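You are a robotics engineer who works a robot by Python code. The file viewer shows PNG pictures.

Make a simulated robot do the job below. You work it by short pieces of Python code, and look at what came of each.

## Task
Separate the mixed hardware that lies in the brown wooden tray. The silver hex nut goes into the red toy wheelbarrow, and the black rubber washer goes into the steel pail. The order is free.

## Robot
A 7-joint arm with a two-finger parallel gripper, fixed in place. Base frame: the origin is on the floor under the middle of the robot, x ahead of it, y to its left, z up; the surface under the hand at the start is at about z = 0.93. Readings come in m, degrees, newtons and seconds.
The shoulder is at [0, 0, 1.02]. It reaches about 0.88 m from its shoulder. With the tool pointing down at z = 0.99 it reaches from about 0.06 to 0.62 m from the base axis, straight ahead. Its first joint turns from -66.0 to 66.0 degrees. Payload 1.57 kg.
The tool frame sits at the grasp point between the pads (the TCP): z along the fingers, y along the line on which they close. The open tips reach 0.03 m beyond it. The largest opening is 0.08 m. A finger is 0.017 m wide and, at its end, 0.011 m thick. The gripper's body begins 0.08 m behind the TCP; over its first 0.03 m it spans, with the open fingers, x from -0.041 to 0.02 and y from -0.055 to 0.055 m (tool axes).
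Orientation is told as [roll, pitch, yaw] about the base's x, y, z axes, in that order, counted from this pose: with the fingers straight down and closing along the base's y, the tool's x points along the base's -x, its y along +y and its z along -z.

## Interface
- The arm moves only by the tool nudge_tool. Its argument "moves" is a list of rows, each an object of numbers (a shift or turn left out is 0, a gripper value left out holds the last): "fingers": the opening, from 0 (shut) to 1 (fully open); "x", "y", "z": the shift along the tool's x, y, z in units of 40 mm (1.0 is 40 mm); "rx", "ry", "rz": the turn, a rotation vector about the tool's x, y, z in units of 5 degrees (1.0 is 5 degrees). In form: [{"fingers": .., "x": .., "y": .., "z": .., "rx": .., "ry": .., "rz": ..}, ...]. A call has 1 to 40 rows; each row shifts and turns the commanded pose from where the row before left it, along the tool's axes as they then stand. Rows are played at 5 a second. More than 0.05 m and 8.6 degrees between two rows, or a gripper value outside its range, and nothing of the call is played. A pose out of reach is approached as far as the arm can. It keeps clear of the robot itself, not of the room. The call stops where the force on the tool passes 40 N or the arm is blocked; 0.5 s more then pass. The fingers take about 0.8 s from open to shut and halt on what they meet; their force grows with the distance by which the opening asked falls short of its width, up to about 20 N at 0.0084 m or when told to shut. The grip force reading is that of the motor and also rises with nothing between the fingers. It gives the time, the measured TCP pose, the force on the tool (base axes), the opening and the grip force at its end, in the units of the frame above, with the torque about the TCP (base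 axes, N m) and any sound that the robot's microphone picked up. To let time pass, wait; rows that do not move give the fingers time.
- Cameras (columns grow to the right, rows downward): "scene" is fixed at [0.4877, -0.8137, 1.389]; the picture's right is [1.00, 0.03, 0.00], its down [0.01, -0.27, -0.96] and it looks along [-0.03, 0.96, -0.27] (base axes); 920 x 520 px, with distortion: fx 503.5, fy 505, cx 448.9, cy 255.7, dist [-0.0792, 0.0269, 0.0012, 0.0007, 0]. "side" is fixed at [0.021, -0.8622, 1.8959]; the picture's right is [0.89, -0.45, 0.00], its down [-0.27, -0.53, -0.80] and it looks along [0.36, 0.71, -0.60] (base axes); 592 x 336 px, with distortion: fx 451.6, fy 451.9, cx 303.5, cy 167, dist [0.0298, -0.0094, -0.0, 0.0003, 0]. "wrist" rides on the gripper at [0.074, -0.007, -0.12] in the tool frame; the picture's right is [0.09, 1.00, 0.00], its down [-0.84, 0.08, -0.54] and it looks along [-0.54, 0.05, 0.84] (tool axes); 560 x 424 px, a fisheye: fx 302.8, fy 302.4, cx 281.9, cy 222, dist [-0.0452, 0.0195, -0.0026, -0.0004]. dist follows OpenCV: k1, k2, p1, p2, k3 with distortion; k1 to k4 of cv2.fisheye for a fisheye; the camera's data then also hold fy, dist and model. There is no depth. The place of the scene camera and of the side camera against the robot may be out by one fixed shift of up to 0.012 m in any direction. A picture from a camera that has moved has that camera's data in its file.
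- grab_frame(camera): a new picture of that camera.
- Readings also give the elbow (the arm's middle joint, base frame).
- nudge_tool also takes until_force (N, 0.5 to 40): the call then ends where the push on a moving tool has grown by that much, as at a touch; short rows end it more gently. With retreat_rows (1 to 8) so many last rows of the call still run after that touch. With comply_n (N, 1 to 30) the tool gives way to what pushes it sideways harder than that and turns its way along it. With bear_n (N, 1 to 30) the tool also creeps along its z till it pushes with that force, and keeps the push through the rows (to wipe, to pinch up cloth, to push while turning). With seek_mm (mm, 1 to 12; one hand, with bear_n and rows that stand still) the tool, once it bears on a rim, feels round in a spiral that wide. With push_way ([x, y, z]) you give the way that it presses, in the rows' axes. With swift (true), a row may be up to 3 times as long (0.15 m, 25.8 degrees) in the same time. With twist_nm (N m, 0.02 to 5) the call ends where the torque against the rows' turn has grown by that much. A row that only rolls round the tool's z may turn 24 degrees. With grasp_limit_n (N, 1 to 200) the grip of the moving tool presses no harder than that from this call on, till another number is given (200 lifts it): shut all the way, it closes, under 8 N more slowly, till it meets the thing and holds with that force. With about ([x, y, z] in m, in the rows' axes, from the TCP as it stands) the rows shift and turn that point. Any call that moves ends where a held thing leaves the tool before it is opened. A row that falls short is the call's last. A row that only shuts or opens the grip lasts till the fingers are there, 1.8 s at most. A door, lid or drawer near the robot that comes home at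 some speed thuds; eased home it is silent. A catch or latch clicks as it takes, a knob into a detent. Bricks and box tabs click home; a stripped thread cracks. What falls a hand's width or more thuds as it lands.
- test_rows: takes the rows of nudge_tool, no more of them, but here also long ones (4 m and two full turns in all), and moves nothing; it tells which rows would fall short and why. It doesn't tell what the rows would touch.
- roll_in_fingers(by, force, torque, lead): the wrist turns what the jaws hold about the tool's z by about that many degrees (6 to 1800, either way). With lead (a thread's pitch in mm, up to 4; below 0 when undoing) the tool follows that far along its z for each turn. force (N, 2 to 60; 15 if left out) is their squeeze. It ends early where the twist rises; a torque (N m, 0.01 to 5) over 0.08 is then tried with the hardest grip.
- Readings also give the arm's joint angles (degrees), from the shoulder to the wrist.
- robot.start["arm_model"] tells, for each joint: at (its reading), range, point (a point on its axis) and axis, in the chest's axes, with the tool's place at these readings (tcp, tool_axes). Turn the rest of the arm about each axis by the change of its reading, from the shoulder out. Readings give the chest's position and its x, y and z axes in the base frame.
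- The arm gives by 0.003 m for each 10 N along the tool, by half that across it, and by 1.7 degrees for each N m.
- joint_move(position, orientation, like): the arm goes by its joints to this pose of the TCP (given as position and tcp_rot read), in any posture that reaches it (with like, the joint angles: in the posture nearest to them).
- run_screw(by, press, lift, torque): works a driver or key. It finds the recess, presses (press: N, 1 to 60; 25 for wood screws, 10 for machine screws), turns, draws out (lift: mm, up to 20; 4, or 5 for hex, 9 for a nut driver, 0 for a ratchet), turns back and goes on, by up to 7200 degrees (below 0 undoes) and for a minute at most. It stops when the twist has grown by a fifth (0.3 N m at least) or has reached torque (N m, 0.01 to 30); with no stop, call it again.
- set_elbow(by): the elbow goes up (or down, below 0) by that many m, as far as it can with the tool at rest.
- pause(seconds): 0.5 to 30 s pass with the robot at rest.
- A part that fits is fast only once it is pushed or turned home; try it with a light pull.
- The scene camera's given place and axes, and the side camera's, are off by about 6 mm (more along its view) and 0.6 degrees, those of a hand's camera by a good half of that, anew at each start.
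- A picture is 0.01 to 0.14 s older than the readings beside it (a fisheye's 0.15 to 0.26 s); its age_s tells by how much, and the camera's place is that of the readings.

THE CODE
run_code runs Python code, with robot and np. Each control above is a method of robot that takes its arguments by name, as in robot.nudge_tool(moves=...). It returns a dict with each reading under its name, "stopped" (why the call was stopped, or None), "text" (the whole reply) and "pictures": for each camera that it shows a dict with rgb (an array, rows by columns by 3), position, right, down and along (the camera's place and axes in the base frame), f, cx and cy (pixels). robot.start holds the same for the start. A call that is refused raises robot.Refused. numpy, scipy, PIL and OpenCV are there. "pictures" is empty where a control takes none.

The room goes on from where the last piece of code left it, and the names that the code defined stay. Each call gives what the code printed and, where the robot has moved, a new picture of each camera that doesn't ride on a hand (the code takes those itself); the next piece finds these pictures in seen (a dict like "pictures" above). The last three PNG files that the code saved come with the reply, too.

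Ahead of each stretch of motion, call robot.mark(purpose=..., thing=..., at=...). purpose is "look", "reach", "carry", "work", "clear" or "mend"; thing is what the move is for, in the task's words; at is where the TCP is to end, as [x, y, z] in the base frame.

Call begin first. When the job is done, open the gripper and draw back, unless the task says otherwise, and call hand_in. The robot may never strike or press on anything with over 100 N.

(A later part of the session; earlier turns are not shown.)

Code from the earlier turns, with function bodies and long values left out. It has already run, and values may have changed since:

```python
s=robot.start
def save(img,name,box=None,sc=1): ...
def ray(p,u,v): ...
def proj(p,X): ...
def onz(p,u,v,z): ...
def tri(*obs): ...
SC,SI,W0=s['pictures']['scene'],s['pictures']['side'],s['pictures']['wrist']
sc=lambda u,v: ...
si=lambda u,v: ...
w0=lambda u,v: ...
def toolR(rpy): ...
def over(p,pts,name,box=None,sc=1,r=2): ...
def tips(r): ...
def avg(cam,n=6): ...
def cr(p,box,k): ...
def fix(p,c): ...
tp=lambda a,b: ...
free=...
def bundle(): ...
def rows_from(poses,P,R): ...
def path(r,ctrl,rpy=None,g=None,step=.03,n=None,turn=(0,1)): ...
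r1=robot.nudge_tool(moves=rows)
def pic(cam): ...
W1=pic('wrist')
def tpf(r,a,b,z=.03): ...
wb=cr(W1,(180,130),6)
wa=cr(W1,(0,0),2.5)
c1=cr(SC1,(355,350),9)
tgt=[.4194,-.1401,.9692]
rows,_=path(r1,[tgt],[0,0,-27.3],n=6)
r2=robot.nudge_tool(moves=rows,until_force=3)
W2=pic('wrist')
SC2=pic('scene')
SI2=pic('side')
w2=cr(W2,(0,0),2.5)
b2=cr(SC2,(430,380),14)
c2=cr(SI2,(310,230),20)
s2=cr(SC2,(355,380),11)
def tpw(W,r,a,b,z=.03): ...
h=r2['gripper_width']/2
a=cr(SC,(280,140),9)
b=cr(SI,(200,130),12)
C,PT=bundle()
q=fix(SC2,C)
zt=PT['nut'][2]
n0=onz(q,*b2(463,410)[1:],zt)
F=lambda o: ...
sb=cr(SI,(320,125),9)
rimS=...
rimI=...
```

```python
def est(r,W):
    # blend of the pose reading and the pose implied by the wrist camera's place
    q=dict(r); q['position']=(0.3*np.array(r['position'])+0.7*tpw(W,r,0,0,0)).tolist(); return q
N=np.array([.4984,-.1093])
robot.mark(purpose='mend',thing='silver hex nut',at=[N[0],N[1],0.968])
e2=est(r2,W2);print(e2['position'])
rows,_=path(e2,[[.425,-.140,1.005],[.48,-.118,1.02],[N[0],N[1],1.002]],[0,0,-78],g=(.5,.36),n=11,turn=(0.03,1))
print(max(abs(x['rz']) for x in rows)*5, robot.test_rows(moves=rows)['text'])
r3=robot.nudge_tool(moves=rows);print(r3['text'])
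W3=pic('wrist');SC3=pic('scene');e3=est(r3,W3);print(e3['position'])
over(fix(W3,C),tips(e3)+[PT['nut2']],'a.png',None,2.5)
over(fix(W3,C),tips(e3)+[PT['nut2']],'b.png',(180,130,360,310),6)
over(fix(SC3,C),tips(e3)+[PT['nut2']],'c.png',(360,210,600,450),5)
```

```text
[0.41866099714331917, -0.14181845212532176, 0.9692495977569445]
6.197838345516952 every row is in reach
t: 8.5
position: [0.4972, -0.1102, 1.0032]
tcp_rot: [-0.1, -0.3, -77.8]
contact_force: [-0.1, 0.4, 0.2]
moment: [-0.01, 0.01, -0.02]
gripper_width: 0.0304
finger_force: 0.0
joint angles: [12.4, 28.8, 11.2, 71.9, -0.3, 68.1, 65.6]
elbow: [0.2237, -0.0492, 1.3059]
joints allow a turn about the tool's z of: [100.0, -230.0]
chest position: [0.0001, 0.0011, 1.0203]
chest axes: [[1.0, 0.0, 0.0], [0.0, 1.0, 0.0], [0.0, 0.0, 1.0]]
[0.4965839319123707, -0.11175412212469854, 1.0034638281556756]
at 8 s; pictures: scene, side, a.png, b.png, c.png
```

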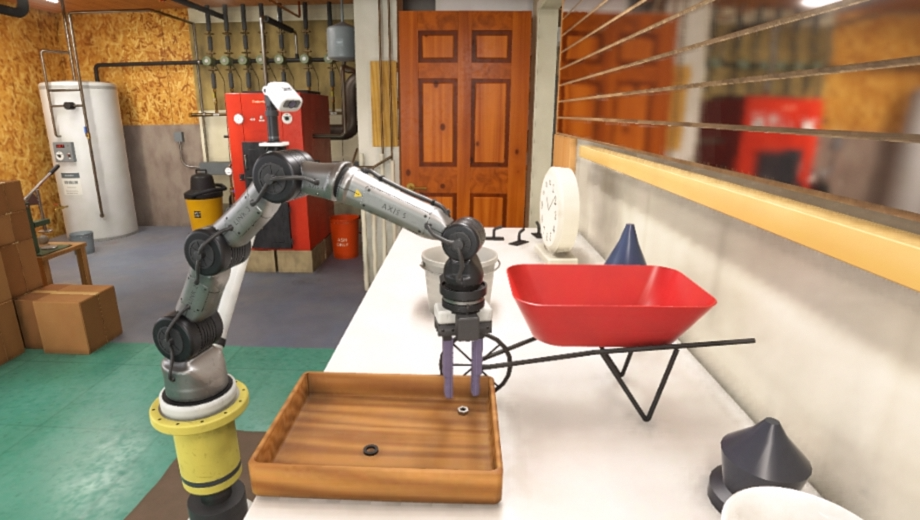

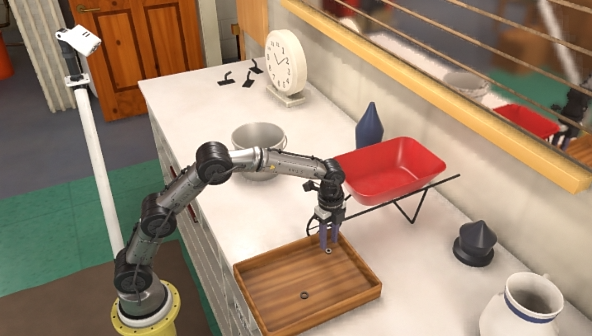

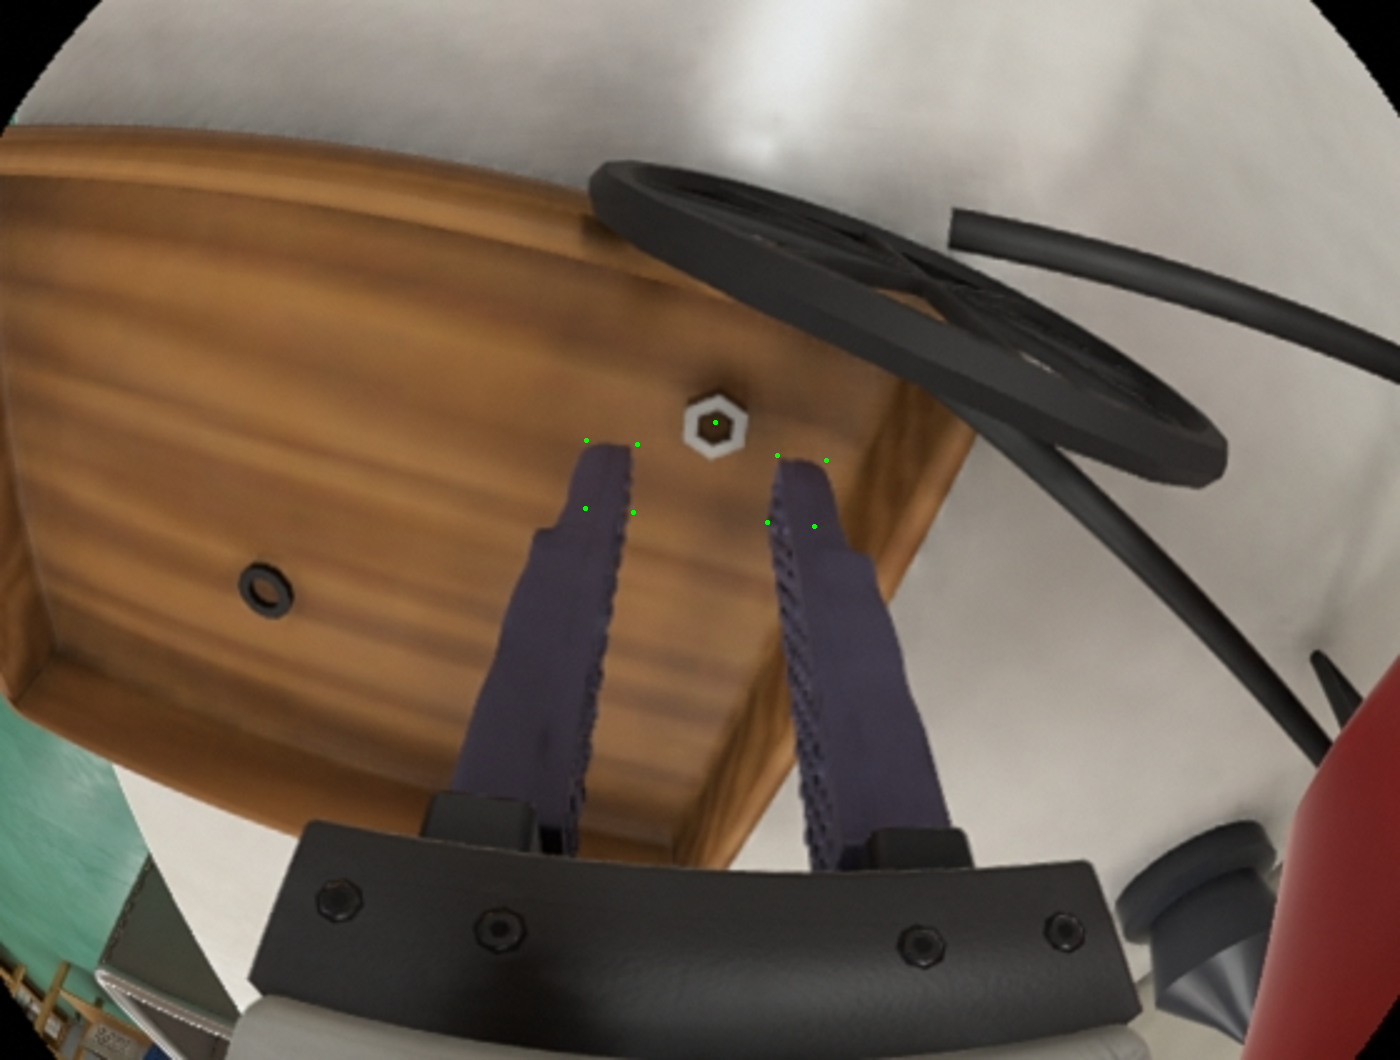

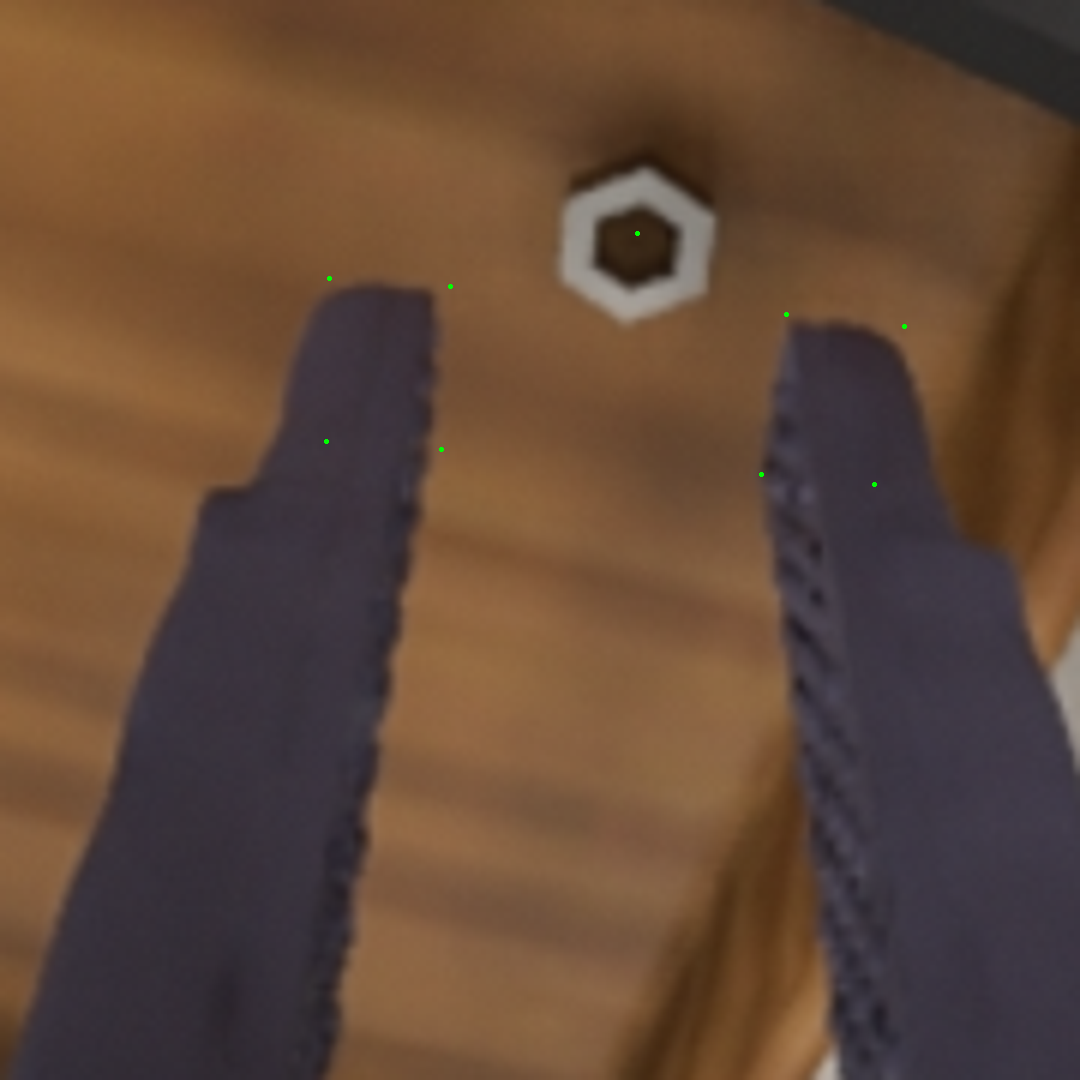

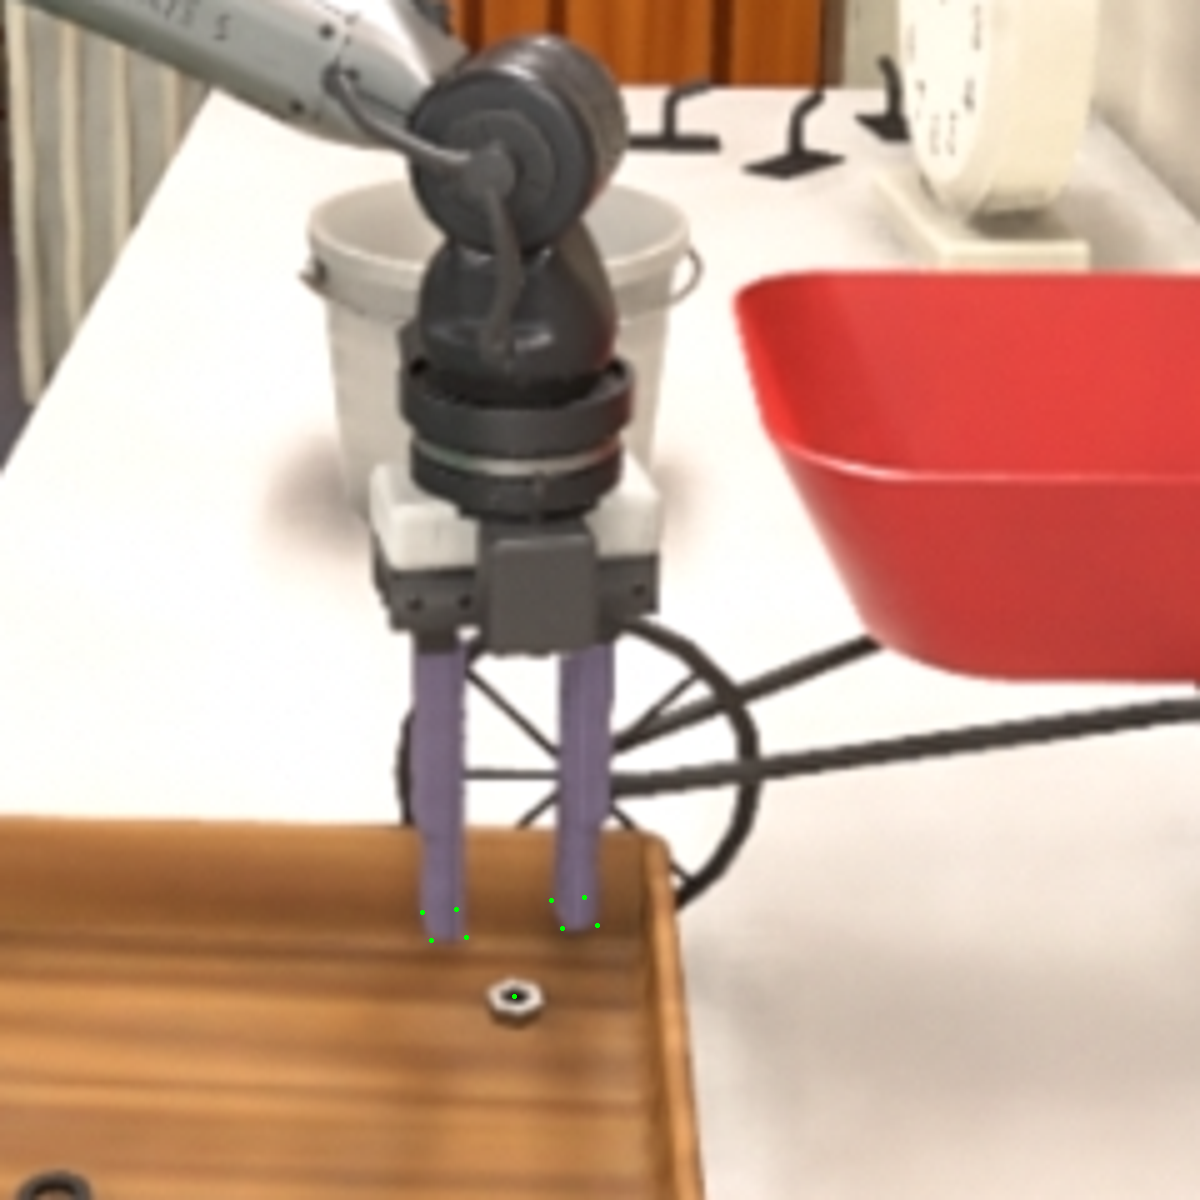

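```python
wb3=cr(W3,(180,130),6);wa3=cr(W3,(0,0),2.5)
n=onz(*F(wb3(637,246)),.9442);print(n, onz(*F(wa3(264.5,591)),.940))
tgt=[float(n[0]),float(n[1]),.9685]
robot.mark(purpose='reach',thing='silver hex nut',at=tgt)
rows,_=path(e3,[tgt],[0,0,-78.5],n=5)
r4=robot.nudge_tool(moves=rows,until_force=3);print(r4['text'])
W4=pic('wrist');SC4=pic('scene');e4=est(r4,W4);print(e4['position'])
over(fix(W4,C),tips(e4),'b.png',(180,130,360,310),6)
over(fix(SC4,C),tips(e4),'c.png',(430,380,505,440),14)
```

```text
[ 0.49886258 -0.11020736  0.9442    ] [ 0.36909233 -0.21055357  0.94      ]
t: 10.4
position: [0.5012, -0.1075, 0.9688]
tcp_rot: [0.1, 0.2, -78.8]
contact_force: [-1.1, 0.1, 0.2]
moment: [0.0, 0.02, -0.01]
gripper_width: 0.0304
finger_force: 0.0
joint angles: [12.2, 30.1, 13.4, 73.3, 0.2, 63.3, 66.5]
elbow: [0.2355, -0.0518, 1.2945]
joints allow a turn about the tool's z of: [100.0, -230.0]
chest position: [0.0001, 0.0011, 1.0203]
chest axes: [[1.0, 0.0, 0.0], [0.0, 1.0, 0.0], [0.0, 0.0, 1.0]]
[0.5018130836930533, -0.10931962618616246, 0.969468620352198]
at 10 s; pictures: scene, side, b.png, c.png
```

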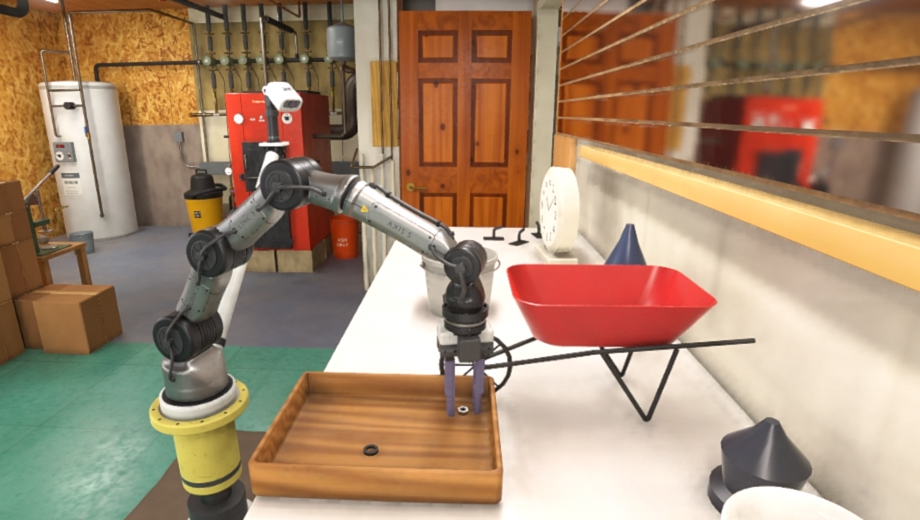

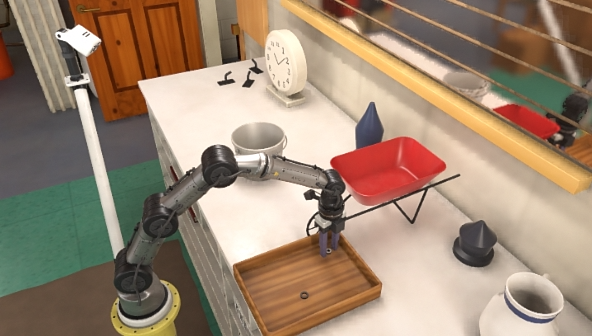

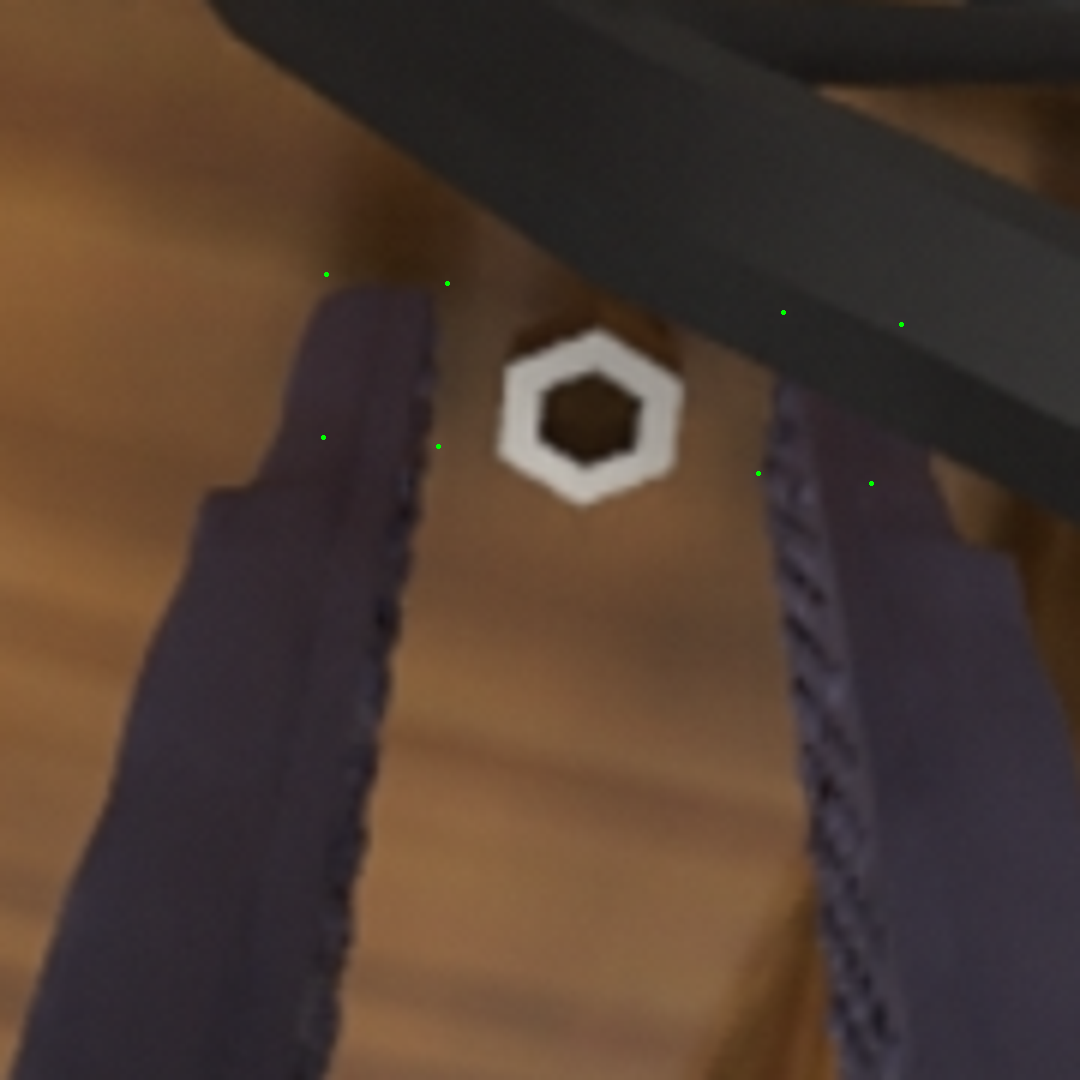

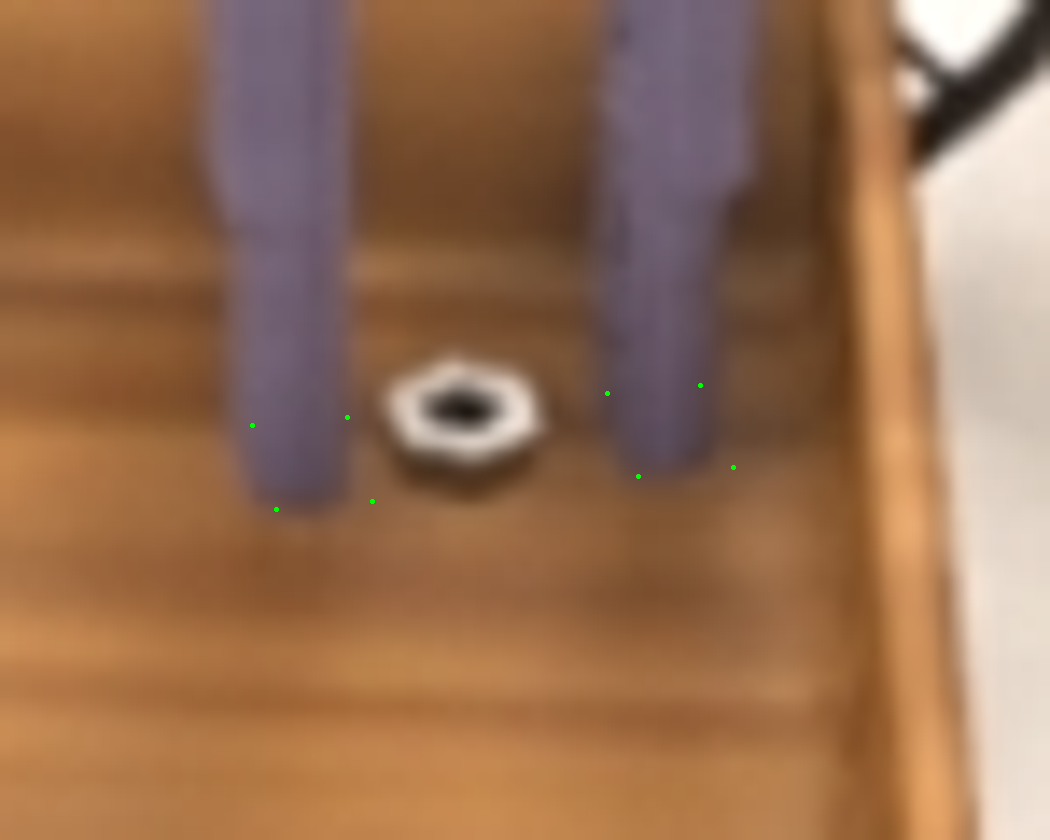

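```python
robot.mark(purpose='reach',thing='silver hex nut',at=[.4995,-.1095,.9683])
r5=robot.nudge_tool(moves=[dict(y=-.025,z=.02,fingers=.28),dict(fingers=0)]);print(r5['text'])
W5=pic('wrist');SC5=pic('scene');e5=est(r5,W5);print(e5['position'])
over(fix(W5,C),[],'b.png',(180,130,360,310),5)
over(fix(SC5,C),[],'c.png',(430,380,505,440),10)
for z in (1.04,1.045,1.05,1.055,1.06):
    print(z,[onz(*F(o),z)[:2].round(3) for o in (sc(980,406),sc(1100,408),sb(450,727),sb(520,716),sb(600,693))],[onz(*F(o),z)[:2].round(3) for o in (sb(730,377),sb(880,487),sb(450,440))])
print(tri(F(sc(1120,424)),F(sb(665,690))),tri(F(sc(1340,410)),F(sb(965,567))))
```

```text
t: 11.1
position: [0.5002, -0.1081, 0.968]
tcp_rot: [0.1, 0.2, -78.8]
contact_force: [-0.9, 0.4, 3.1]
moment: [-0.02, 0.04, 0.01]
gripper_width: 0.0169
finger_force: 20.4
joint angles: [12.3, 29.9, 13.5, 73.5, 0.2, 63.1, 66.4]
elbow: [0.2356, -0.051, 1.2935]
joints allow a turn about the tool's z of: [100.0, -230.0]
chest position: [0.0001, 0.0011, 1.0203]
chest axes: [[1.0, 0.0, 0.0001], [0.0, 1.0, 0.0], [-0.0001, 0.0, 1.0]]
[0.4989930836930534, -0.10977962618616247, 0.9687386203521979]
1.04 [array([ 0.647, -0.073]), array([ 0.711, -0.073]), array([ 0.641, -0.09 ]), array([ 0.664, -0.095]), array([ 0.693, -0.098])] [array([0.834, 0.021]), array([ 0.841, -0.053]), array([0.725, 0.035])]
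1.045 [array([ 0.645, -0.083]), array([ 0.708, -0.084]), array([ 0.638, -0.094]), array([ 0.661, -0.1  ]), array([ 0.69 , -0.102])] [array([0.829, 0.016]), array([ 0.836, -0.058]), array([0.721, 0.03 ])]
1.05 [array([ 0.643, -0.094]), array([ 0.705, -0.094]), array([ 0.634, -0.099]), array([ 0.657, -0.104]), array([ 0.686, -0.107])] [array([0.824, 0.011]), array([ 0.832, -0.063]), array([0.717, 0.025])]
1.055 [array([ 0.641, -0.104]), array([ 0.702, -0.105]), array([ 0.631, -0.103]), array([ 0.653, -0.109]), array([ 0.682, -0.111])] [array([0.82 , 0.005]), array([ 0.827, -0.067]), array([0.713, 0.019])]
1.06 [array([ 0.639, -0.115]), array([ 0.699, -0.115]), array([ 0.627, -0.108]), array([ 0.65 , -0.113]), array([ 0.678, -0.116])] [array([0.815, 0.   ]), array([ 0.822, -0.072]), array([0.709, 0.014])]
(array([ 0.7092, -0.1115,  1.048 ]), [0.002, 0.002]) (array([ 0.8177, -0.1202,  1.0624]), [0.0, 0.0])
at 11 s; pictures: scene, side, b.png, c.png
```

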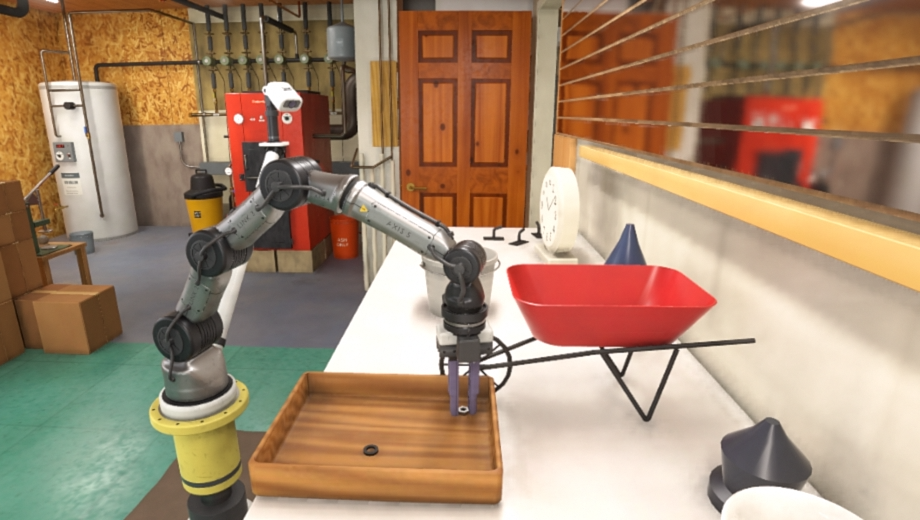

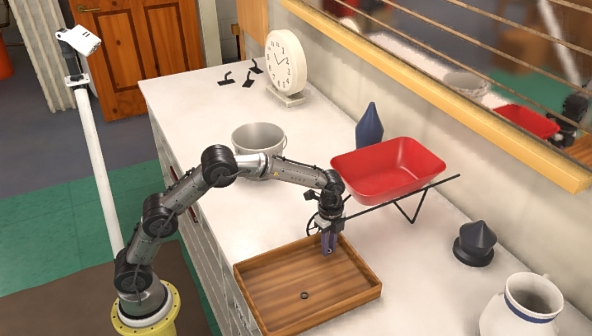

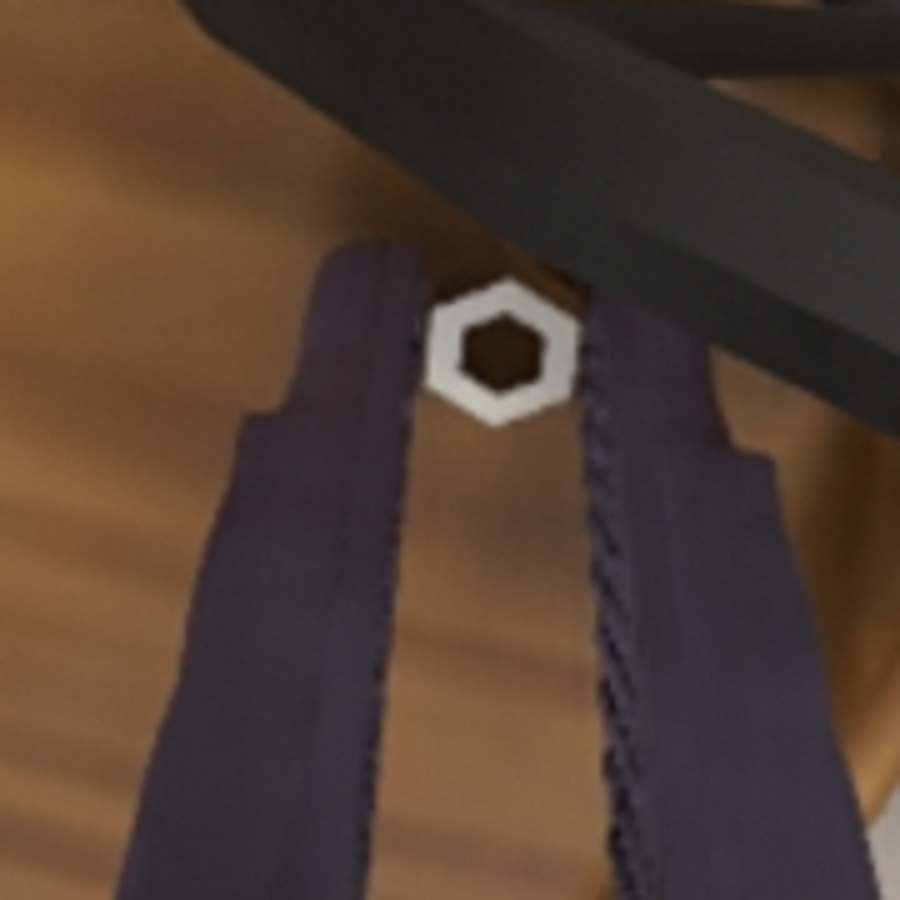

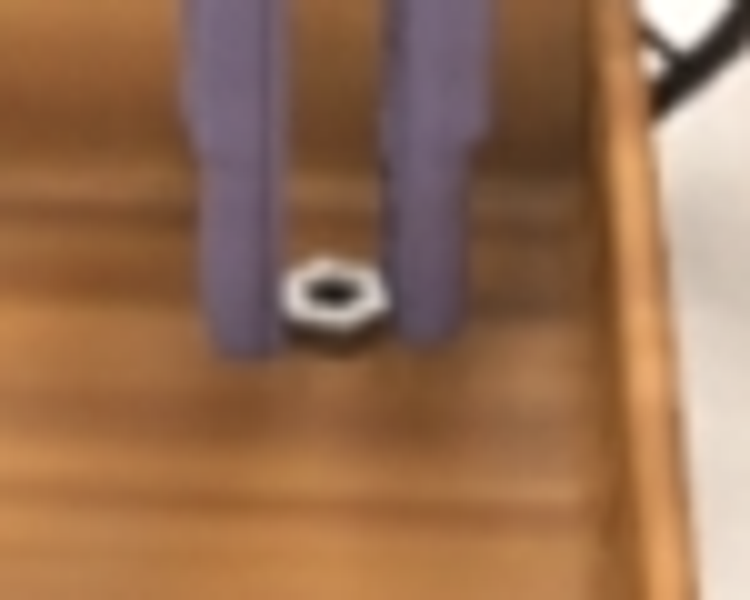

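```python
def box(x,y,z,n=5): return np.array([[a,b,c] for a in np.linspace(*x,n) for b in np.linspace(*y,2*n) for c in np.linspace(*z,2*n)])
def hand(w):
    cyl=np.array([[.042*np.cos(t),.042*np.sin(t),z] for t in np.linspace(0,6.28,20) for z in np.linspace(-.25,-.115,12)])
    return {'fing':box((-.0085,.0085),(-w/2-.015,w/2+.015),(-.08,.032)),'body':np.vstack([box((-.02,.02),(-.052,.052),(-.115,-.08)),box((-.041,-.02),(-.02,.02),(-.115,-.08))]),'cam':box((.06,.10),(-.025,.011),(-.15,-.11)),'wrist':cyl}
rim=np.array([onz(*F(sb(*u)),1.135) for u in rimI]);rim=np.vstack([np.linspace(rim[i],rim[(i+1)%len(rim)],20) for i in range(len(rim))])
ctr=np.array([.72,-.047,0]);tub=np.vstack([np.c_[(ctr+(rim-ctr)*(1-.33*t))[:,:2],np.full(len(rim),1.135-.078*t)] for t in np.linspace(0,1,10)])
wheel=np.array([[.518+.061*np.cos(t),y,.992+.061*np.sin(t)] for t in np.linspace(0,6.28,60) for y in(-.057,-.048)])
from scipy.spatial import cKDTree
def clear(poses,w,obs):
    T=cKDTree(obs)
    for p,R,g in poses:
        print(p.round(3),{k:round(float(T.query(p+v@R.T)[0].min()),3) for k,v in hand(w).items()},'wristdist',np.linalg.norm(p-R[:,2]*.221-[0,0,1.02]).round(3))
OB=np.vstack([tub,wheel])
rows,poses=path(e5,[[.495,-.11,1.02],[.475,-.105,1.12],[.53,-.085,1.215],[.635,-.055,1.205],[.66,-.05,1.115]],[0,-25,-8],step=.028,turn=(.12,.75))
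clear(poses,.017,OB);print(robot.test_rows(moves=rows)['text'],max(np.linalg.norm([x['rx'],x['ry'],x['rz']]) for x in rows)*5)
clear([(np.array([.665,-.05,1.088]),toolR([0,-25,-8]),None)],.035,OB)
```

```text
[ 0.498 -0.11   0.976] {'fing': 0.04, 'body': 0.025, 'cam': 0.035, 'wrist': 0.032} wristdist 0.54
[ 0.497 -0.11   0.992] {'fing': 0.041, 'body': 0.033, 'cam': 0.051, 'wrist': 0.033} wristdist 0.544
[ 0.494 -0.109  1.016] {'fing': 0.04, 'body': 0.024, 'cam': 0.076, 'wrist': 0.036} wristdist 0.551
[ 0.49  -0.109  1.043] {'fing': 0.037, 'body': 0.029, 'cam': 0.095, 'wrist': 0.049} wristdist 0.551
[ 0.485 -0.108  1.069] {'fing': 0.034, 'body': 0.04, 'cam': 0.117, 'wrist': 0.073} wristdist 0.551
[ 0.482 -0.106  1.095] {'fing': 0.034, 'body': 0.062, 'cam': 0.139, 'wrist': 0.099} wristdist 0.553
[ 0.485 -0.103  1.121] {'fing': 0.047, 'body': 0.086, 'cam': 0.158, 'wrist': 0.123} wristdist 0.56
[ 0.492 -0.099  1.147] {'fing': 0.054, 'body': 0.108, 'cam': 0.173, 'wrist': 0.145} wristdist 0.571
[ 0.504 -0.094  1.17 ] {'fing': 0.041, 'body': 0.128, 'cam': 0.185, 'wrist': 0.164} wristdist 0.585
[ 0.52  -0.089  1.19 ] {'fing': 0.038, 'body': 0.144, 'cam': 0.192, 'wrist': 0.18} wristdist 0.601
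[ 0.542 -0.082  1.204] {'fing': 0.042, 'body': 0.151, 'cam': 0.192, 'wrist': 0.187} wristdist 0.616
[ 0.566 -0.075  1.21 ] {'fing': 0.042, 'body': 0.149, 'cam': 0.183, 'wrist': 0.185} wristdist 0.63
[ 0.592 -0.067  1.208] {'fing': 0.045, 'body': 0.141, 'cam': 0.169, 'wrist': 0.174} wristdist 0.639
[ 0.615 -0.061  1.197] {'fing': 0.054, 'body': 0.126, 'cam': 0.148, 'wrist': 0.155} wristdist 0.646
[ 0.633 -0.056  1.178] {'fing': 0.059, 'body': 0.107, 'cam': 0.123, 'wrist': 0.132} wristdist 0.65
[ 0.646 -0.053  1.155] {'fing': 0.057, 'body': 0.085, 'cam': 0.097, 'wrist': 0.107} wristdist 0.648
[ 0.654 -0.051  1.134] {'fing': 0.052, 'body': 0.067, 'cam': 0.074, 'wrist': 0.085} wristdist 0.645
[ 0.659 -0.05   1.12 ] {'fing': 0.048, 'body': 0.056, 'cam': 0.06, 'wrist': 0.072} wristdist 0.642
[ 0.66  -0.05   1.115] {'fing': 0.046, 'body': 0.053, 'cam': 0.055, 'wrist': 0.066} wristdist 0.641
every row is in reach 7.217876696799086
[ 0.665 -0.05   1.088] {'fing': 0.029, 'body': 0.038, 'cam': 0.029, 'wrist': 0.04} wristdist 0.633
at 11 s; pictures: scene, side
```

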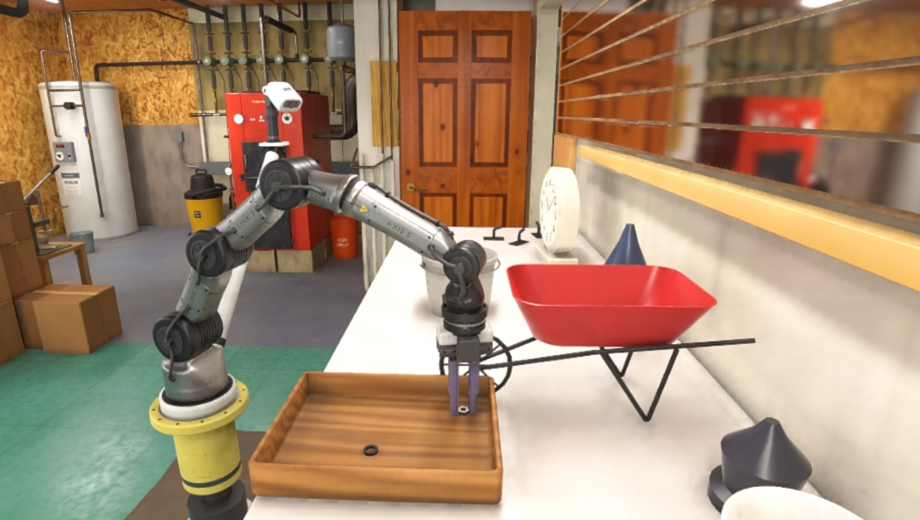

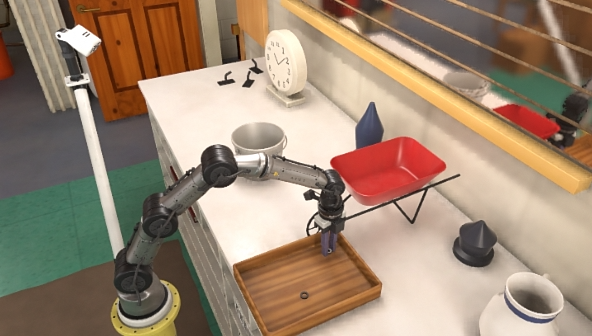

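```python
rows,poses=path(e5,[[.492,-.112,1.02],[.472,-.107,1.12],[.53,-.085,1.215],[.63,-.055,1.205],[.657,-.05,1.113]],[0,-25,-8],step=.028,turn=(.12,.75))
robot.mark(purpose='carry',thing='silver hex nut into the red toy wheelbarrow',at=[.66,-.05,1.092])
r6=robot.nudge_tool(moves=rows);print(r6['text'])
W6=pic('wrist');SI6=pic('side');SC6=pic('scene');e6=est(r6,W6);print(e6['position'])
over(fix(W6,C),[],'a.png',None,2.5)
over(fix(SI6,C),tips(e6),'b.png',(300,100,470,240),7)
over(fix(SC6,C),tips(e6),'c.png',(420,160,760,430),4)
```

```text
t: 15.3
position: [0.6577, -0.0472, 1.1126]
tcp_rot: [0.2, -25.2, -8.2]
contact_force: [-0.6, -0.7, 0.4]
moment: [0.0, 0.0, 0.01]
gripper_width: 0.0171
finger_force: 20.1
joint angles: [3.5, 43.6, 1.1, 41.6, -1.8, 68.6, 4.9]
elbow: [0.2753, -0.0146, 1.264]
joints allow a turn about the tool's z of: [160.0, -170.0]
chest position: [0.0001, 0.0011, 1.0203]
chest axes: [[1.0, 0.0, 0.0], [0.0, 1.0, 0.0], [0.0, 0.0, 1.0]]
[0.6577261444224487, -0.04783689158168251, 1.113506523195288]
at 15 s; pictures: scene, side, a.png, b.png, c.png
```

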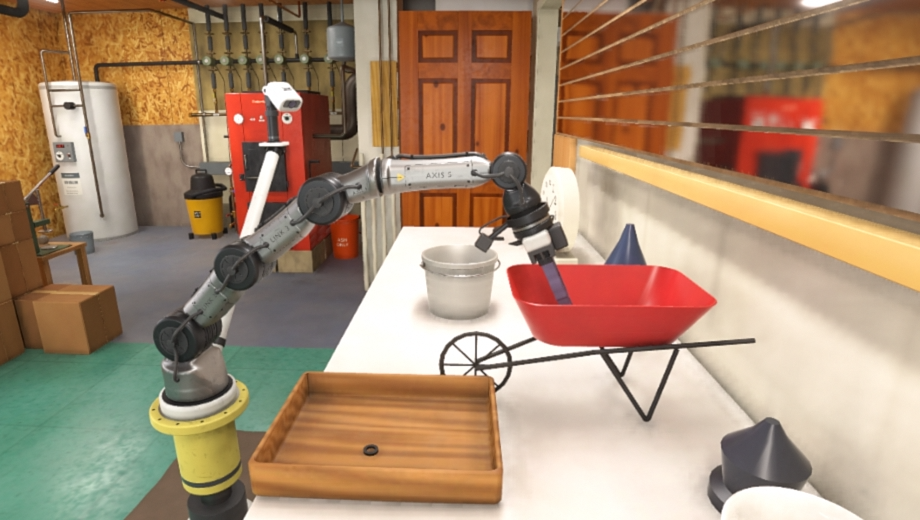

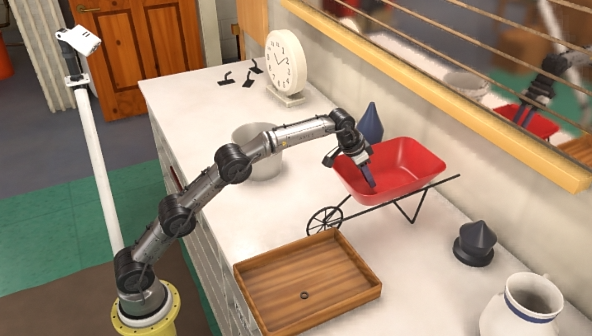

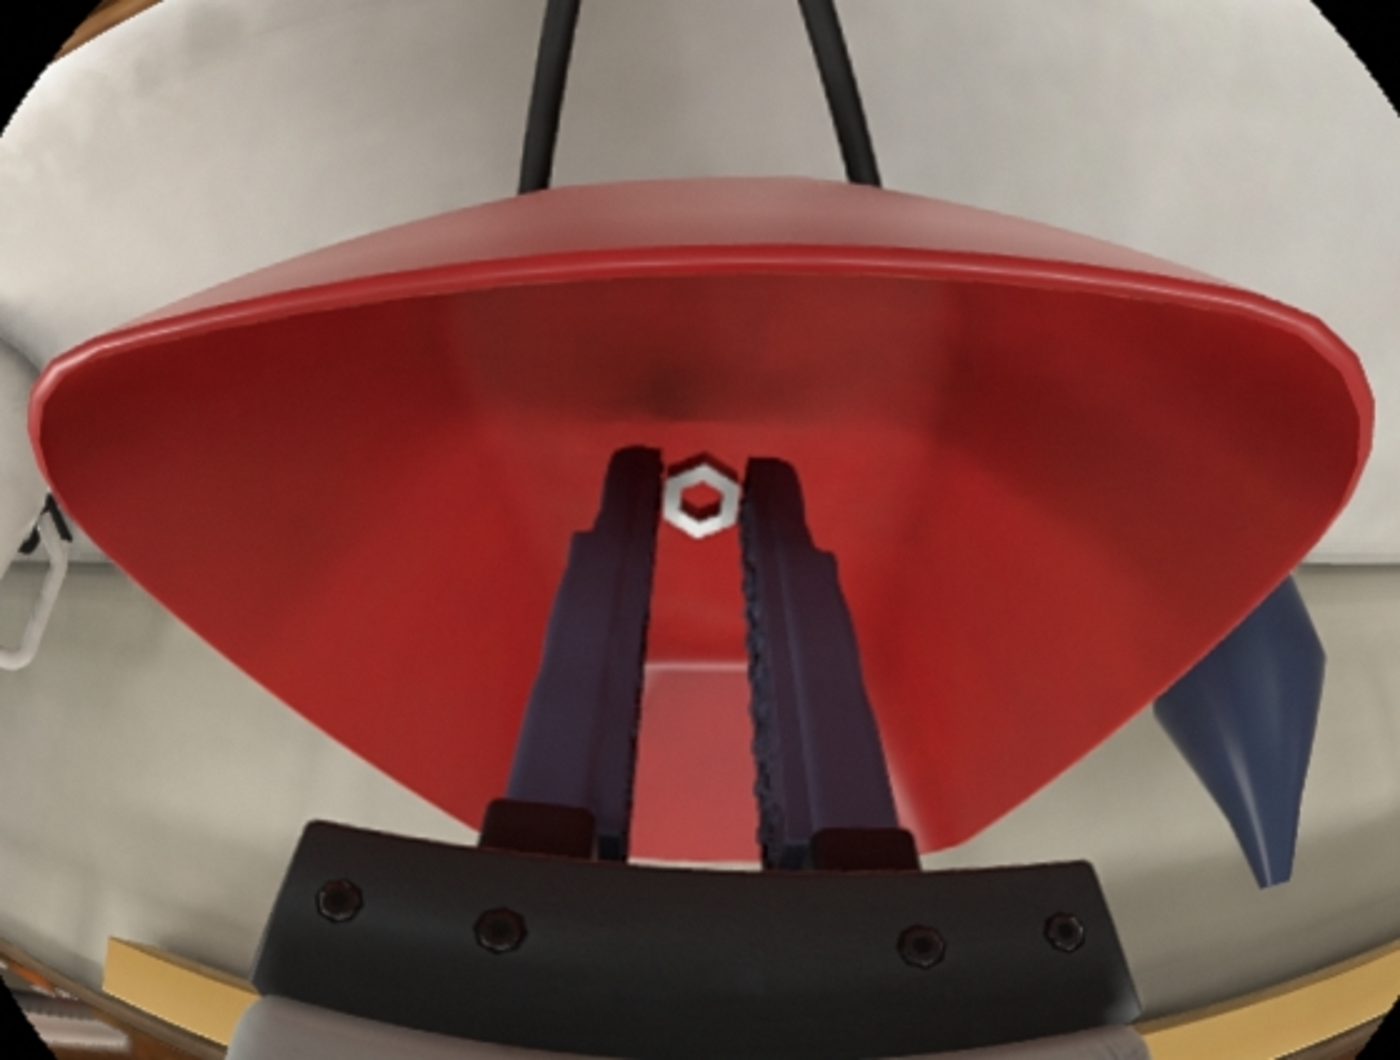

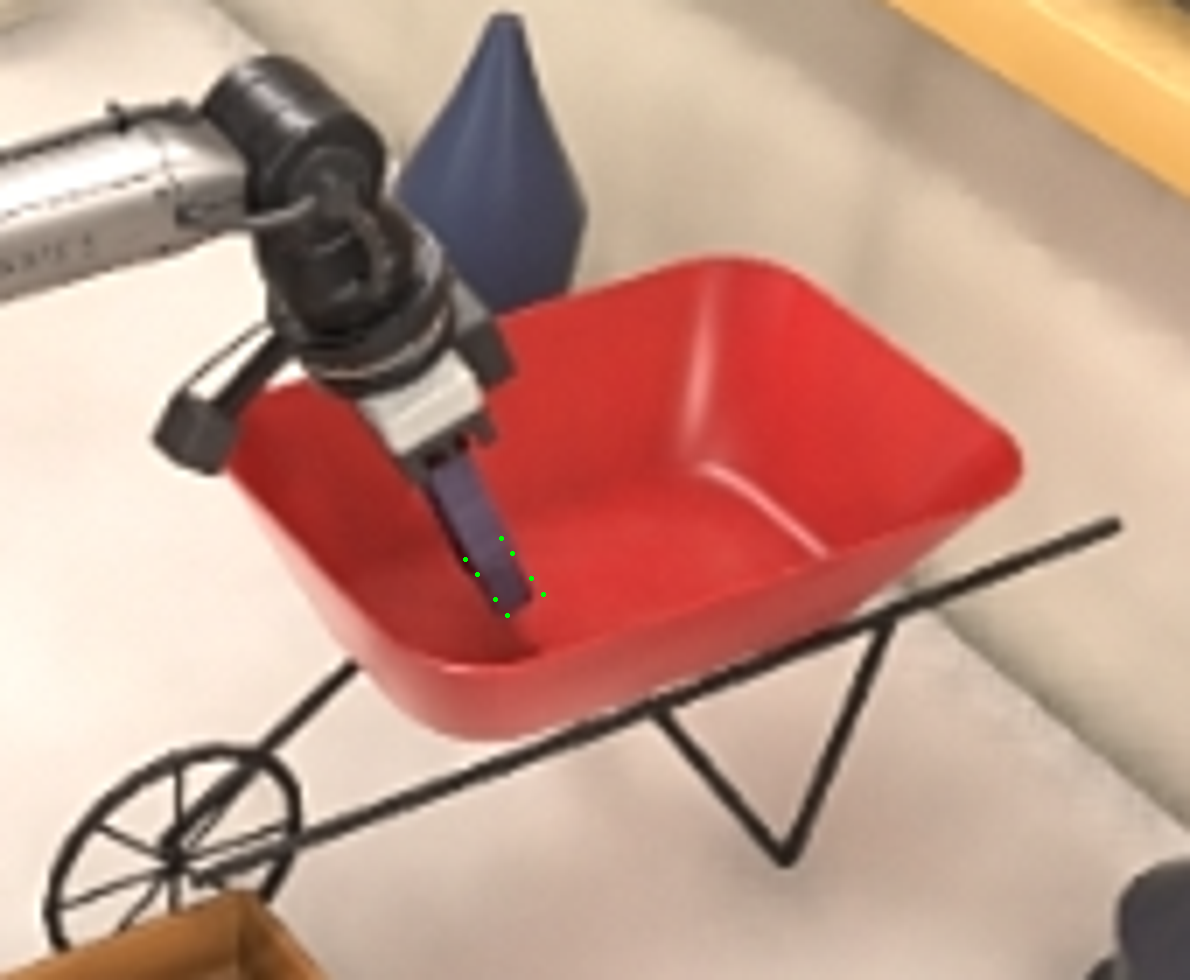

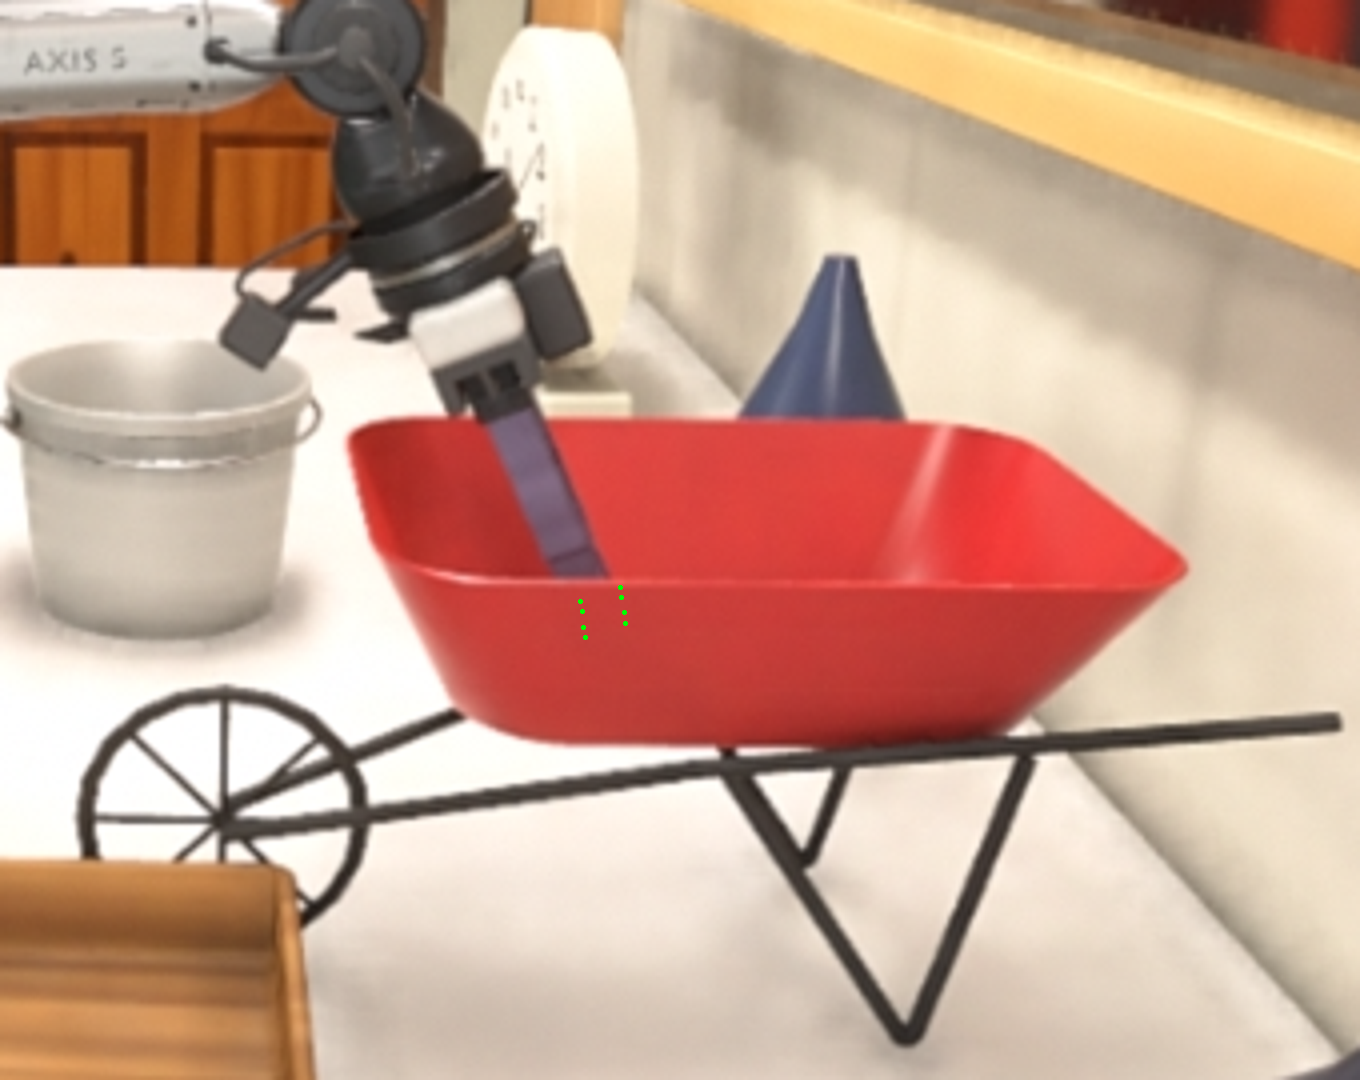

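```python
rows,_=path(e6,[[.662,-.048,1.091]],None,n=4)
robot.mark(purpose='carry',thing='silver hex nut into the red toy wheelbarrow',at=[.662,-.048,1.091])
r7=robot.nudge_tool(moves=rows,until_force=2.5);print(r7['text'])
robot.mark(purpose='clear',thing='silver hex nut',at=[float(v) for v in r7['position']])
r8=robot.nudge_tool(moves=[dict(fingers=.3),dict(fingers=.48)]);print(r8['text'])
W8=pic('wrist');SI8=pic('side');SC8=pic('scene');e8=est(r8,W8);print(e8['position'])
over(fix(W8,C),[],'a.png',None,2.5)
over(fix(SC8,C),[PT['washer']],'c.png',(330,410,420,480),8)
```

```text
t: 16.8
position: [0.6621, -0.0465, 1.0898]
tcp_rot: [0.4, -25.2, -8.3]
contact_force: [-0.3, 0.8, 1.4]
moment: [0.0, -0.03, -0.02]
gripper_width: 0.0171
finger_force: 20.1
joint angles: [3.5, 42.8, 3.2, 44.5, -1.8, 64.4, 5.0]
elbow: [0.2801, -0.015, 1.2643]
joints allow a turn about the tool's z of: [160.0, -170.0]
chest position: [0.0001, 0.0011, 1.0203]
chest axes: [[1.0, 0.0, 0.0], [0.0, 1.0, 0.0], [0.0, 0.0, 1.0]]
t: 18.0
position: [0.662, -0.0463, 1.0898]
tcp_rot: [-0.1, -24.8, -8.0]
contact_force: [-0.6, -0.1, 1.4]
mean force: [0.07, 0.23, 1.19]
moment: [-0.03, -0.02, -0.01]
gripper_width: 0.0383
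finger_force: 0.1
joint angles: [3.3, 43.3, 2.9, 43.8, -2.3, 65.3, 5.2]
elbow: [0.2781, -0.0179, 1.2604]
joints allow a turn about the tool's z of: [160.0, -170.0]
chest position: [0.0001, 0.0011, 1.0203]
chest axes: [[1.0, 0.0, 0.0], [0.0, 1.0, 0.0], [0.0, 0.0, 1.0]]
[0.661203470202115, -0.046892904655197264, 1.0905955804246426]
at 18 s; pictures: scene, side, a.png, c.png
```

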